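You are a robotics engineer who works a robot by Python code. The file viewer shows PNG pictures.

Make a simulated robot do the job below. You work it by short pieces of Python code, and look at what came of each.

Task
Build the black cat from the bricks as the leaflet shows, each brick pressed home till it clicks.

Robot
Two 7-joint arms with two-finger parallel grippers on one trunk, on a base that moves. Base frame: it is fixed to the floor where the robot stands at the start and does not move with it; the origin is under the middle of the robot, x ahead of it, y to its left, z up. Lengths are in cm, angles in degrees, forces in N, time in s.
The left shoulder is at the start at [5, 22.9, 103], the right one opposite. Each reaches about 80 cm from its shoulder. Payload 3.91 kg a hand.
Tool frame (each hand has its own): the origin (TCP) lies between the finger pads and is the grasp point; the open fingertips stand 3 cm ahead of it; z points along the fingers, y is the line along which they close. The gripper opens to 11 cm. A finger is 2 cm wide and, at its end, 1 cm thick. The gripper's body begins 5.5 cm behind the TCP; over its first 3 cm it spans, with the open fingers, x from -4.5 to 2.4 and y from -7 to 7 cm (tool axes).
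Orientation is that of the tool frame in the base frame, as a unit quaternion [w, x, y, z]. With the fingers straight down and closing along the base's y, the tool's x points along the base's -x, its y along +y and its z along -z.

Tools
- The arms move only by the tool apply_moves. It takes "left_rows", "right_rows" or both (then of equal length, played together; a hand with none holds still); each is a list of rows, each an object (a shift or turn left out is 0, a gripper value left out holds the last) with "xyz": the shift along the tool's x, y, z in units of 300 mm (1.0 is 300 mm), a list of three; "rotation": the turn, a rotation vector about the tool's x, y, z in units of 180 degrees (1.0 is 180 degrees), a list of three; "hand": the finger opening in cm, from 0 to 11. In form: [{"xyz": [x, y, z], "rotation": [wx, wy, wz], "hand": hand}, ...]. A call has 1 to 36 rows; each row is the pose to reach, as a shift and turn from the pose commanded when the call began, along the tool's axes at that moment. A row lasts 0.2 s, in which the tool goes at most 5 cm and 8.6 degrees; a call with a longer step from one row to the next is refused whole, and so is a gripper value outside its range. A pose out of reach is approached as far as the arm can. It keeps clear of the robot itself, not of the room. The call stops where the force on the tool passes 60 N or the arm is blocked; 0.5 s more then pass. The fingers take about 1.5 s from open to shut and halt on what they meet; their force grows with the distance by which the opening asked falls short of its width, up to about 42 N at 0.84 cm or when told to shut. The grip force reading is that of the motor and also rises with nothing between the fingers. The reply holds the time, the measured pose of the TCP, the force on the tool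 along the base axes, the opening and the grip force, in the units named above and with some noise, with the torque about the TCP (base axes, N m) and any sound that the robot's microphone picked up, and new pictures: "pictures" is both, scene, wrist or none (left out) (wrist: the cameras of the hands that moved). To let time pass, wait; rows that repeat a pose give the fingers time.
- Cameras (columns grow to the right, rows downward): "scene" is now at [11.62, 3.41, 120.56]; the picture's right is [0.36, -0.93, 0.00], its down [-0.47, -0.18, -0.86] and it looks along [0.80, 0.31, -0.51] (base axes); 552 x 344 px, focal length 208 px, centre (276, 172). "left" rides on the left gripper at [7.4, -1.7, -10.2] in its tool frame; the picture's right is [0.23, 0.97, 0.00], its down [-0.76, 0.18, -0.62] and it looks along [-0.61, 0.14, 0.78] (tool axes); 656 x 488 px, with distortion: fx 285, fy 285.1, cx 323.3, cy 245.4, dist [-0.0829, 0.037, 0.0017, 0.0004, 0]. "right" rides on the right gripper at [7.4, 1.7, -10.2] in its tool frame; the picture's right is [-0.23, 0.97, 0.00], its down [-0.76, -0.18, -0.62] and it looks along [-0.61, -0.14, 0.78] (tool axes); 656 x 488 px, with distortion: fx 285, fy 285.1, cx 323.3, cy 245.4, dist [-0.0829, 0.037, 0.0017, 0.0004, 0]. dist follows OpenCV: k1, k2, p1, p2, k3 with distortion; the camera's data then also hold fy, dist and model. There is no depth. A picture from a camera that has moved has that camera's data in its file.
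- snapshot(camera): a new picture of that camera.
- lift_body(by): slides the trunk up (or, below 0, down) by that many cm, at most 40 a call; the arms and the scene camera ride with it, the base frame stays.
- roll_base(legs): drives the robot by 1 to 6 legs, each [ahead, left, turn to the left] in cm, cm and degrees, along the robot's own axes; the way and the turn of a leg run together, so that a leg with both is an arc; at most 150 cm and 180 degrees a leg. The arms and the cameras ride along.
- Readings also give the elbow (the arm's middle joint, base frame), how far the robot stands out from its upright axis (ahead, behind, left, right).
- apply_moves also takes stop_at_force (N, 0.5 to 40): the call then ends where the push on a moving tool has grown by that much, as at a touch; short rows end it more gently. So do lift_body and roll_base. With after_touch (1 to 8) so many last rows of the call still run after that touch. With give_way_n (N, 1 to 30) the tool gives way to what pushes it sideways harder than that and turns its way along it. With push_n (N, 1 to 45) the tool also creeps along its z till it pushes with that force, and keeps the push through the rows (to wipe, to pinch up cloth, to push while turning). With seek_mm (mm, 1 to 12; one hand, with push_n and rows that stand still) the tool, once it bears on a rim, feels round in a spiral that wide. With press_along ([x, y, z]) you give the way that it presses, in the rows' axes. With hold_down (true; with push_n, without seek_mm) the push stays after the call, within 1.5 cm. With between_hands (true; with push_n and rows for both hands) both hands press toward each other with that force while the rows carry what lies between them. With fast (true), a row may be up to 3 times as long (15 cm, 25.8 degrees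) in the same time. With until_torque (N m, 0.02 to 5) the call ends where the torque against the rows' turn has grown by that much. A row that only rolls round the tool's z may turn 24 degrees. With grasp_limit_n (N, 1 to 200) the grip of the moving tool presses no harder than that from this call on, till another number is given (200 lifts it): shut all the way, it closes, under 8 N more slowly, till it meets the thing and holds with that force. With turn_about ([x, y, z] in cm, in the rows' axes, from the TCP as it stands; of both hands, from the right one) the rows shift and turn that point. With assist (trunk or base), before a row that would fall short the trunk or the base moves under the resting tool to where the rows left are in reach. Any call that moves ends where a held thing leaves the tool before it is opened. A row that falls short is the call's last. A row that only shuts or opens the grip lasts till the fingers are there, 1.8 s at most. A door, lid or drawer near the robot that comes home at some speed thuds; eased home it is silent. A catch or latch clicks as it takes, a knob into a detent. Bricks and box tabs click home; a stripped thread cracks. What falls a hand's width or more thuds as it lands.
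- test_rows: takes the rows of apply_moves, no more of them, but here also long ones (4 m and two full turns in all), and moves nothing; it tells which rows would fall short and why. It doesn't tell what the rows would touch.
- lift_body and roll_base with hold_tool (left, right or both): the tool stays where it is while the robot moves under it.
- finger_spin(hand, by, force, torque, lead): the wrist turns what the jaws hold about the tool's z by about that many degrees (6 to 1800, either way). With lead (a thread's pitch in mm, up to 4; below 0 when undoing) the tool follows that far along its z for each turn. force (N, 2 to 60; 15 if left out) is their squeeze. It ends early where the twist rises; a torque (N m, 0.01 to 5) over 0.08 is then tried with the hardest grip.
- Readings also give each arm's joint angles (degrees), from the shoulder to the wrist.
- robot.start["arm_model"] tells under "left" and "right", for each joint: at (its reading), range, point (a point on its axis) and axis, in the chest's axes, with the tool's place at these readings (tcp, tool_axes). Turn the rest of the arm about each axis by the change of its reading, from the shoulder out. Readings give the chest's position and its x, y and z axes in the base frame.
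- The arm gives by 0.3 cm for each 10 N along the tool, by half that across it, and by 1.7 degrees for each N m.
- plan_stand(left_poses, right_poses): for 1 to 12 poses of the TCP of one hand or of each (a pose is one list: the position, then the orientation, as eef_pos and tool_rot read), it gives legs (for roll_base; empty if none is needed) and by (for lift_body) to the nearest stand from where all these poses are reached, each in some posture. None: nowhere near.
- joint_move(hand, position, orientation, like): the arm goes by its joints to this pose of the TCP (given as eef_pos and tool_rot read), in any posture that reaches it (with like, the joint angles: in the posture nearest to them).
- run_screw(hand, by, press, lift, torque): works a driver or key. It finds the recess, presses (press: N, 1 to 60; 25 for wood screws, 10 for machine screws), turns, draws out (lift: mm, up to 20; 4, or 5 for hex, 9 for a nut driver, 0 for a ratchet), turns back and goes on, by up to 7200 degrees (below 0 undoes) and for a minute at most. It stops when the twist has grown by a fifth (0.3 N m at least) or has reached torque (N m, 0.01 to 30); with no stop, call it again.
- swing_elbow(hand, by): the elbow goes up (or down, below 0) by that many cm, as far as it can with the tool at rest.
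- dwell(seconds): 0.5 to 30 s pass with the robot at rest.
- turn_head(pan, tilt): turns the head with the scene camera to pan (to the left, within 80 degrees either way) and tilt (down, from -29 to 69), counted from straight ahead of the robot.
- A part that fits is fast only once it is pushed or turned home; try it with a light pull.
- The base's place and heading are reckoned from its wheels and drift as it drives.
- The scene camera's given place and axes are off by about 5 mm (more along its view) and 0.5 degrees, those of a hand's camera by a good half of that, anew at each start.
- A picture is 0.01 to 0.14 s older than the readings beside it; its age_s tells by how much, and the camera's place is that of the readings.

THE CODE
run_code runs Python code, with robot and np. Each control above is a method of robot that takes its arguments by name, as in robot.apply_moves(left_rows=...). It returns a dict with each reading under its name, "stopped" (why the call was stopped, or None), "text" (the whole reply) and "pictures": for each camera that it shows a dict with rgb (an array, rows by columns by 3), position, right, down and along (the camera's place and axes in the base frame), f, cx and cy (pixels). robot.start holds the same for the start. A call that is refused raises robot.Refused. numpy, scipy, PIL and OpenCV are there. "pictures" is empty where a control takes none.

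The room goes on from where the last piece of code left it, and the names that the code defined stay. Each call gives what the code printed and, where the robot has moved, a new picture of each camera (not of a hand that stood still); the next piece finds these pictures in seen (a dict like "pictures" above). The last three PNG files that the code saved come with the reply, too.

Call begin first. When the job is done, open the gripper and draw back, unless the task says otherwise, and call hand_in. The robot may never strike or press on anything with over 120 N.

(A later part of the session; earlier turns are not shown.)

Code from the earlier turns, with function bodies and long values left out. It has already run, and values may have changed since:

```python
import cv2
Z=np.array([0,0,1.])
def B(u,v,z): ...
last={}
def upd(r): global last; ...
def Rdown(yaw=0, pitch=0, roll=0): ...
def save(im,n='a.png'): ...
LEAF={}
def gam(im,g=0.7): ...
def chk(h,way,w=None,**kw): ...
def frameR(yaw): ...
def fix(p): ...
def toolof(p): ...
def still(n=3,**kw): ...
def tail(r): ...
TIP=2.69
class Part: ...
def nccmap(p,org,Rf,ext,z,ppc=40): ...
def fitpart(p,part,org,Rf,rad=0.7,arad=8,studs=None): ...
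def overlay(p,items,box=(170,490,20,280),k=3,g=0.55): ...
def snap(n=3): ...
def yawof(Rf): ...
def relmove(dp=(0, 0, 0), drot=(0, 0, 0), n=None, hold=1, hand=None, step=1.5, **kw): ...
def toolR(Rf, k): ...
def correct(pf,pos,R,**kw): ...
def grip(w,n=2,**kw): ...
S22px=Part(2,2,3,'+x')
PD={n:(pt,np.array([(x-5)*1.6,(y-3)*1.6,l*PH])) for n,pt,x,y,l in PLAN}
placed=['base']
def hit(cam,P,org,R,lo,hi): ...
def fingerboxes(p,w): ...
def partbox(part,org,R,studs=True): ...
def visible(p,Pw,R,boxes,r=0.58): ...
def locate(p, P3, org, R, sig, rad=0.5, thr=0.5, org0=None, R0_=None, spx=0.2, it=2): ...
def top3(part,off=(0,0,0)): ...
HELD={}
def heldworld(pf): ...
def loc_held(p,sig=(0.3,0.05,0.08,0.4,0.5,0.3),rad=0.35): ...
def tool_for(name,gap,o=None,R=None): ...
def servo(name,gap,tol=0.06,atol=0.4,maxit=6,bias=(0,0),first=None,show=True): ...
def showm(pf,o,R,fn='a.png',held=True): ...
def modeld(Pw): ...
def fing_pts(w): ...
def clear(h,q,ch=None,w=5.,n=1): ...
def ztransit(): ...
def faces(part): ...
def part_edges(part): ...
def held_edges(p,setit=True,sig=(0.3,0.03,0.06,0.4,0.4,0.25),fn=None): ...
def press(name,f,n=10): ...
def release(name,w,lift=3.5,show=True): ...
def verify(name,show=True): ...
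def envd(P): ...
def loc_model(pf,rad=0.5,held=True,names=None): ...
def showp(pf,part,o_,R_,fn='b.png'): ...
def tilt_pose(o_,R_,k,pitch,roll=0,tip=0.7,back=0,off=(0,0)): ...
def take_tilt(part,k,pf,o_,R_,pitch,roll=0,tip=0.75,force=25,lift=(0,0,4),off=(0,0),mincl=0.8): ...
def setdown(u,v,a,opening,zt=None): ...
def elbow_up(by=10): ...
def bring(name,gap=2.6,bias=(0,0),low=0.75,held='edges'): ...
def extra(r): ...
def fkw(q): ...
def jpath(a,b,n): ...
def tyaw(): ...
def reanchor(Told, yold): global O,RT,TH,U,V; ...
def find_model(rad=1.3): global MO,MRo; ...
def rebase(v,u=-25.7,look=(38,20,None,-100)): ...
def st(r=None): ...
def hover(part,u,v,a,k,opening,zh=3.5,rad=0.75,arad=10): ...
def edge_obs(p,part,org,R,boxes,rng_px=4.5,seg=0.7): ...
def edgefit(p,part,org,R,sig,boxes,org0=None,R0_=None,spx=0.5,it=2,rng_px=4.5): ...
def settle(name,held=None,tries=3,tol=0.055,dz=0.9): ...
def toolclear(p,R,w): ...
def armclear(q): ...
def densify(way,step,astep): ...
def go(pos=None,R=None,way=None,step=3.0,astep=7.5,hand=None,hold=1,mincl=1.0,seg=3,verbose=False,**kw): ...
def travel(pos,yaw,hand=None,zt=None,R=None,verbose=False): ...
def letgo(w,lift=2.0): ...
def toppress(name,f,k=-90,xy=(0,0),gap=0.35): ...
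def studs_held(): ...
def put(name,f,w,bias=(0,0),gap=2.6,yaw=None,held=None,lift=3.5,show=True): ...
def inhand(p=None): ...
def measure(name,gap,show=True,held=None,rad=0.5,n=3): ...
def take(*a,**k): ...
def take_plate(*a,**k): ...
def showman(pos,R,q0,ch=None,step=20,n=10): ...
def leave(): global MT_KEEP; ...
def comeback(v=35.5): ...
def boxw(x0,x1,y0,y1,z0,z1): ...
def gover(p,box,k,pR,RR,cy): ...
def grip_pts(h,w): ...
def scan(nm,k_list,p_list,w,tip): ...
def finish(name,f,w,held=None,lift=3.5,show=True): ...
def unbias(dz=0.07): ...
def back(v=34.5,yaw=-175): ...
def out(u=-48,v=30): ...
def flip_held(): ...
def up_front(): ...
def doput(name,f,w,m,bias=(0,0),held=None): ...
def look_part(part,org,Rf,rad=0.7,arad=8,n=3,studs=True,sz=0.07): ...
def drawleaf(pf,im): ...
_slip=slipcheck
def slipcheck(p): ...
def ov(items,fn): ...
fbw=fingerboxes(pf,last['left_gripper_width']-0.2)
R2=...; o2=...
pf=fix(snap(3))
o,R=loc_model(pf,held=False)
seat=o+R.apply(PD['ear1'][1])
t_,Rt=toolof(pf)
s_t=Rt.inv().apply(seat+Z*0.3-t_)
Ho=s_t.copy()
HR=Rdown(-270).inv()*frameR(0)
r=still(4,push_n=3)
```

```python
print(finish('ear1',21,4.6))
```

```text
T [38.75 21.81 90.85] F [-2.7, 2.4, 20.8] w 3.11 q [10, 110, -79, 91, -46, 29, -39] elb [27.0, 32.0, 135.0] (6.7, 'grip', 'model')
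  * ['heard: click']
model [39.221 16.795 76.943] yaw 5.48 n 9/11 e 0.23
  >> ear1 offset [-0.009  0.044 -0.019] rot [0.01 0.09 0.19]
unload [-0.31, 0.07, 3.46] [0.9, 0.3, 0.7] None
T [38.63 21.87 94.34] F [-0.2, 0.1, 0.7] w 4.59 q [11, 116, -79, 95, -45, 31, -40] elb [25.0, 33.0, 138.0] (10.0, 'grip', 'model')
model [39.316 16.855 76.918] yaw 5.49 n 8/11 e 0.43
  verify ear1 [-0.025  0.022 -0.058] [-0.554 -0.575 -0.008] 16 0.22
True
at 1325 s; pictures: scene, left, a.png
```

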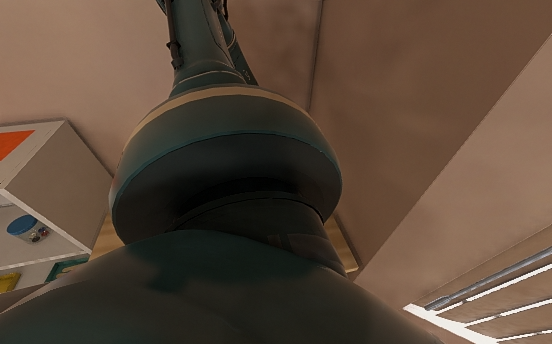

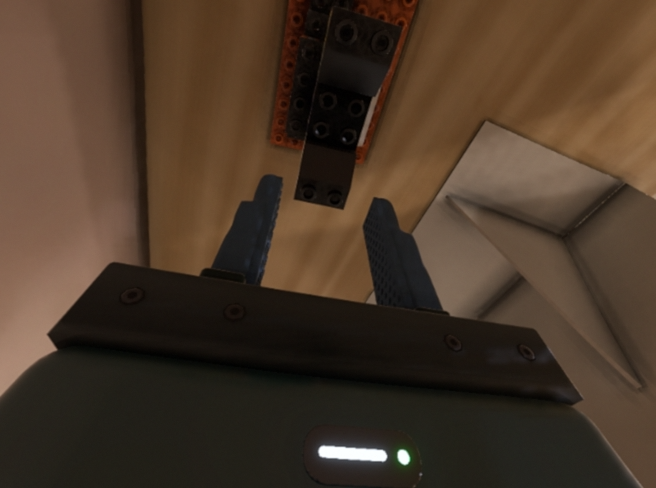

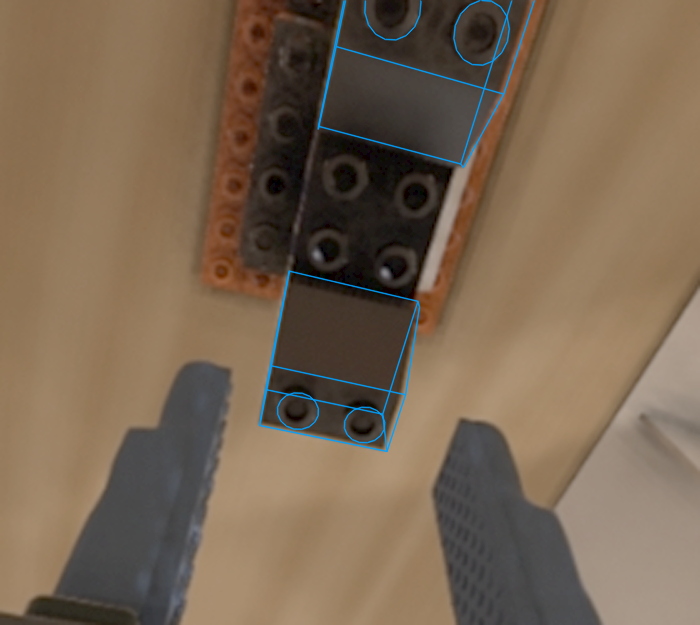

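```python
slipcheck=_slip
way=[(B(38.6,21.8,98),Rdown(-265)),(B(35,15,98),Rdown(-310)),(B(32,12,97),Rdown(-350)),(B(31.5,11,92),Rdown(-345,8))]
print(chk('left',way,w=8))
go(way=way,hand=8); st()
pf=fix(snap(4)); save(cv2.resize(gam(pf['rgb'],0.6)[60:300,200:500],None,fx=3.2,fy=3.2,interpolation=cv2.INTER_CUBIC)[::-1,::-1],'a.png')
for R_,P_ in ((Rdown(-360,0),(29,17,84)),(Rdown(-350,0),(28,13,84)),(Rdown(-345,0),(27.5,11,83)),(Rdown(-345,8),(29,10,84))):
    print(P_,chk('left',[(B(*P_),R_)],w=8))
```

```text
((5.2, 'grip', 'leaf'), np.float64(0.02), 25, array([  5., 106., -53., 105., -93.,  43., -66.]))
T [31.48 11.21 92.28] F [1.2, 0.2, -0.4] w 8.0 q [5, 107, -54, 105, -94, 42, -65] elb [27.0, 30.0, 134.0] (5.1, 'grip', 'leaf')
(29, 17, 84) ((1.6, 'grip', 'leaf'), np.float64(0.0), 39, array([  1., 100., -65., 102., -90.,  25., -86.]))
(28, 13, 84) ((2.6, 'wrist', 'leaf'), np.float64(0.0), 39, array([  2.,  96., -58., 100., -94.,  34., -73.]))
(27.5, 11, 83) ((3.2, 'wrist', 'leaf'), np.float64(0.03), 40, array([  2.,  92., -55.,  97., -96.,  38., -67.]))
(29, 10, 84) ((3.7, 'fore', 'leaf'), np.float64(0.0), 40, array([   2.,   91.,  -51.,   98., -108.,   46.,  -57.]))
at 1331 s; pictures: scene, left, a.png
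```

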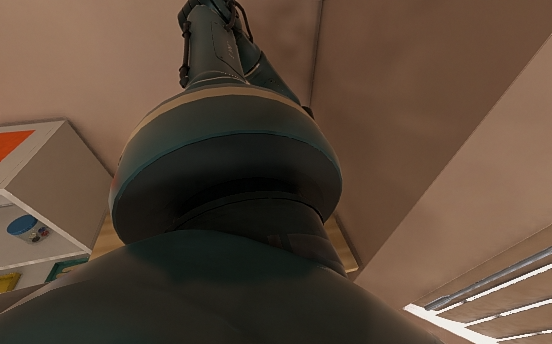

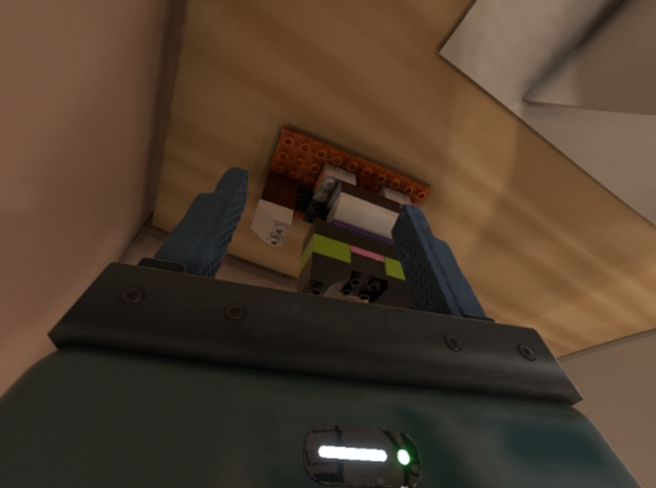

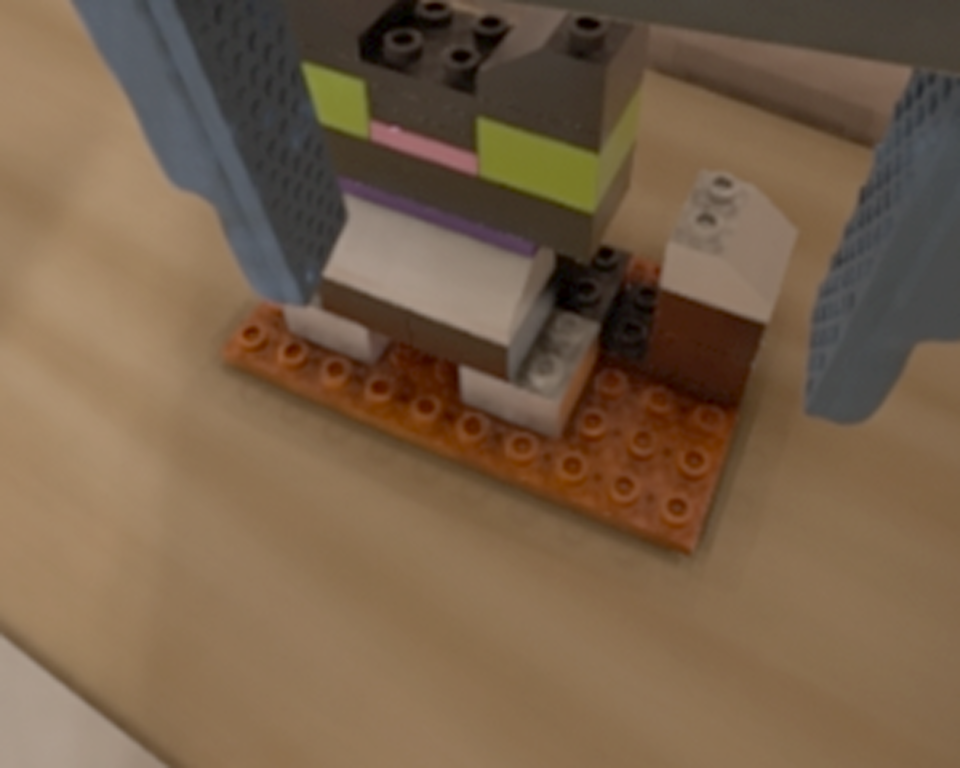

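```python
way=[(B(32,11.5,96),Rdown(-345,8)),(B(34.5,13,96),Rdown(-342,14))]
c=chk('left',way,w=10); print(c)
go(way=way,hand=10); st()
pf=fix(snap(4)); o,R=loc_model(pf,held=False)
A=cv2.resize(gam(pf['rgb'],0.6)[110:300,230:470],None,fx=3.2,fy=3.2,interpolation=cv2.INTER_CUBIC)[::-1,::-1]
L=cv2.resize(gam(LEAF[(1.5,2)]['rgb'],0.8)[35:225,240:440],None,fx=3.2,fy=3.2,interpolation=cv2.INTER_CUBIC)[::-1,::-1]
save(np.hstack([A,L]),'a.png')
save(overlay(pf,[(PD[k][0],o+R.apply(PD[k][1]),R,(0,200,255)) for k in ('ear1','ear2','p26','k26b','wsl','ws4')],(230,470,110,300),k=3.6)[::-1,::-1],'b.png')
print(len(placed)-1,placed)
```

```text
((5.3, 'grip', 'leaf'), np.float64(0.0), 33, array([  5., 114., -55., 107., -92.,  43., -63.]))
T [34.52 12.66 95.57] F [-0.7, -0.4, -0.8] w 9.99 q [5, 113, -54, 106, -93, 44, -64] elb [26.0, 31.0, 137.0] (6.4, 'grip', 'rwall')
model [39.236 16.994 76.863] yaw 5.58 n 22/23 e 0.22
21 ['base', 'k26a', 'w1', 'w2', 'p23', 'k22a', 'k22b', 'wsl', 'k24a', 'k24b', 'ws4', 'k24c', 'pur', 'k26b', 'pink', 'p22a', 'p22b', 'g1', 'g2', 'p26', 'ear2', 'ear1']
at 1332 s; pictures: scene, left, a.png, b.png
```

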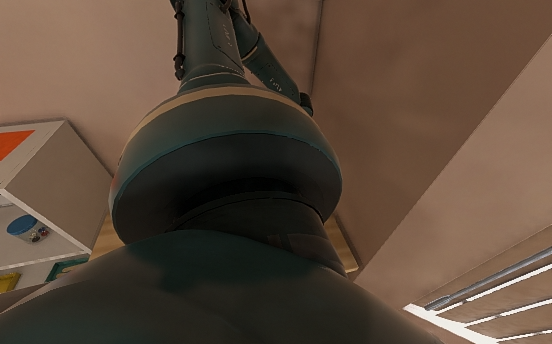

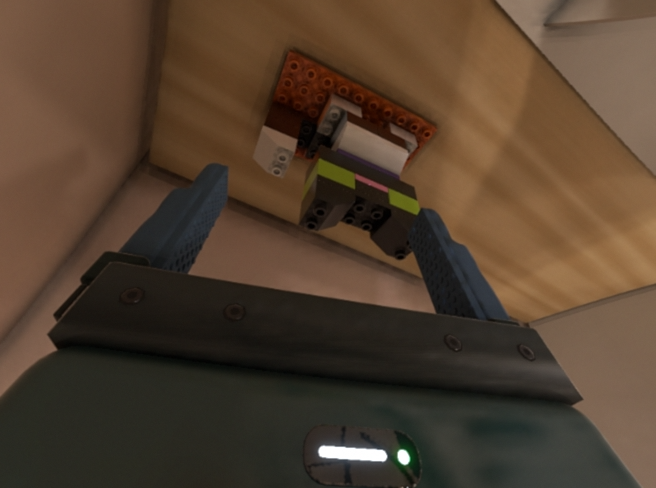

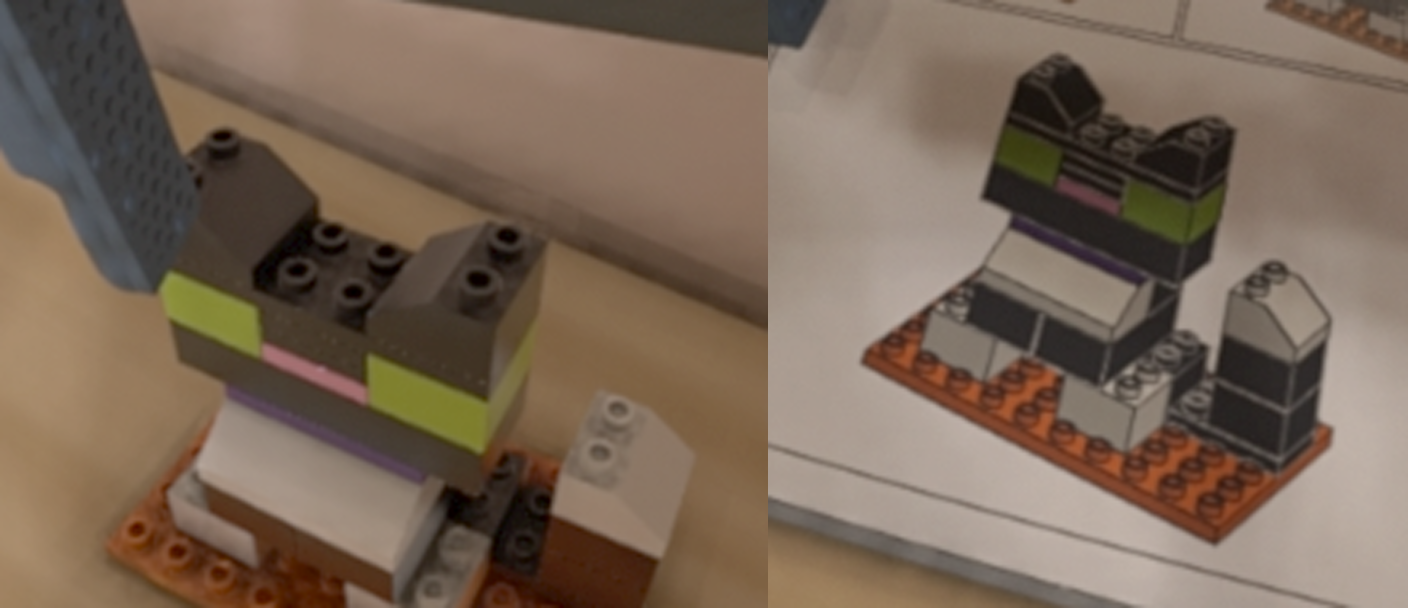

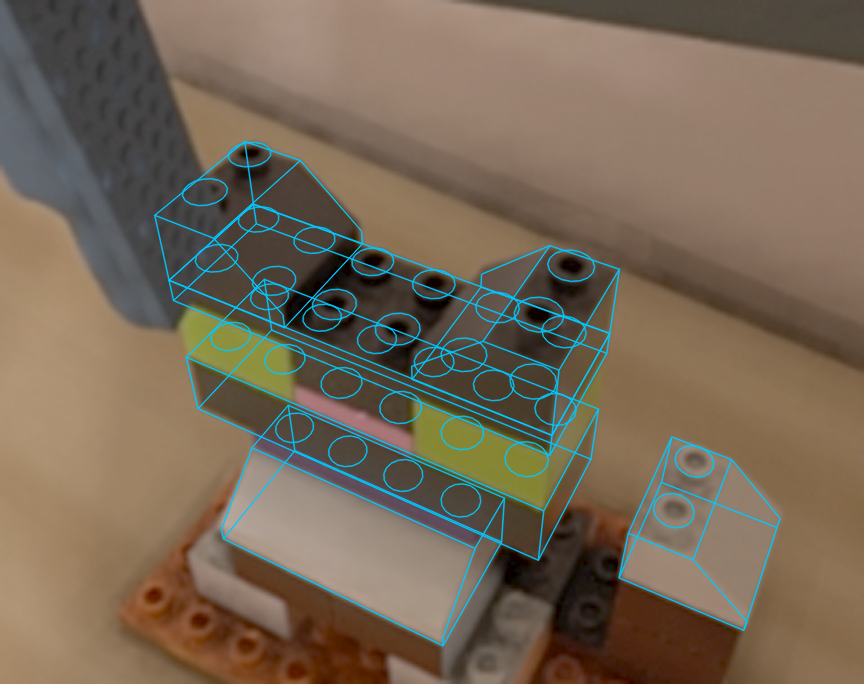

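```python
way=[(B(36,13.5,100),Rdown(-335,0)),(B(39,24,102),Rdown(-280)),(B(39,36,103),Rdown(-200)),(B(39,39,103),Rdown(-110))]
c=chk('left',way,w=10); print(c); assert c[0][0]>3
go(way=way,hand=10); st()
r=upd(robot.dwell(seconds=1.5)); print(r['left_mean force'],r.get('heard'),last['left_gripper_width'],last['right_gripper_width'])
```

```text
((6.7, 'grip', 'bwall'), np.float64(0.02), 13, array([  -1.,  131., -105.,   98.,   21.,   36.,   42.]))
T [ 38.97  38.92 102.76] F [-0.9, -0.5, -0.5] w 9.99 q [-1, 131, -104, 98, 21, 36, 42] elb [22.0, 31.0, 145.0] (10.2, 'grip', 'bwall')
[0.04, -0.24, 0.01] None 9.99 4.04
at 1345 s; pictures: scene, left
```

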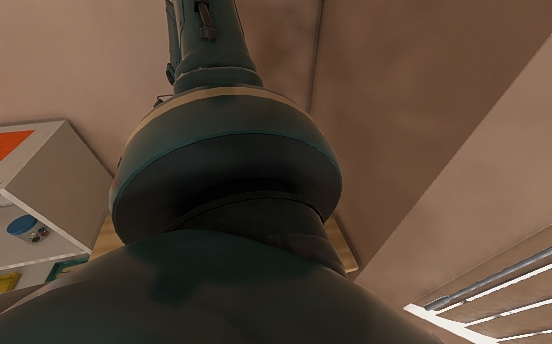

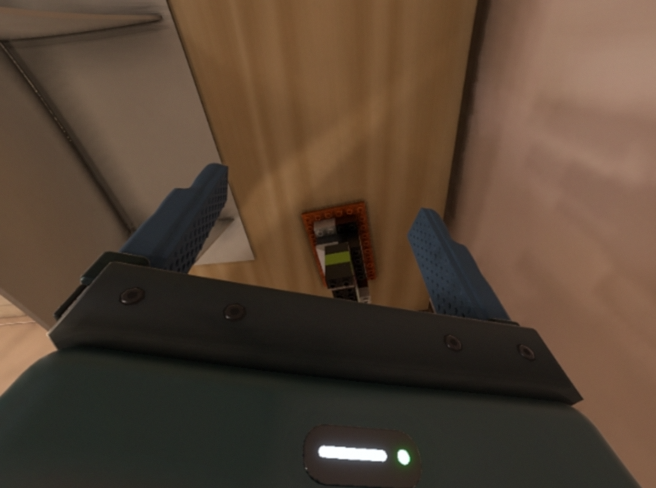

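Request:
hand_in()

```text
Handed in.
```

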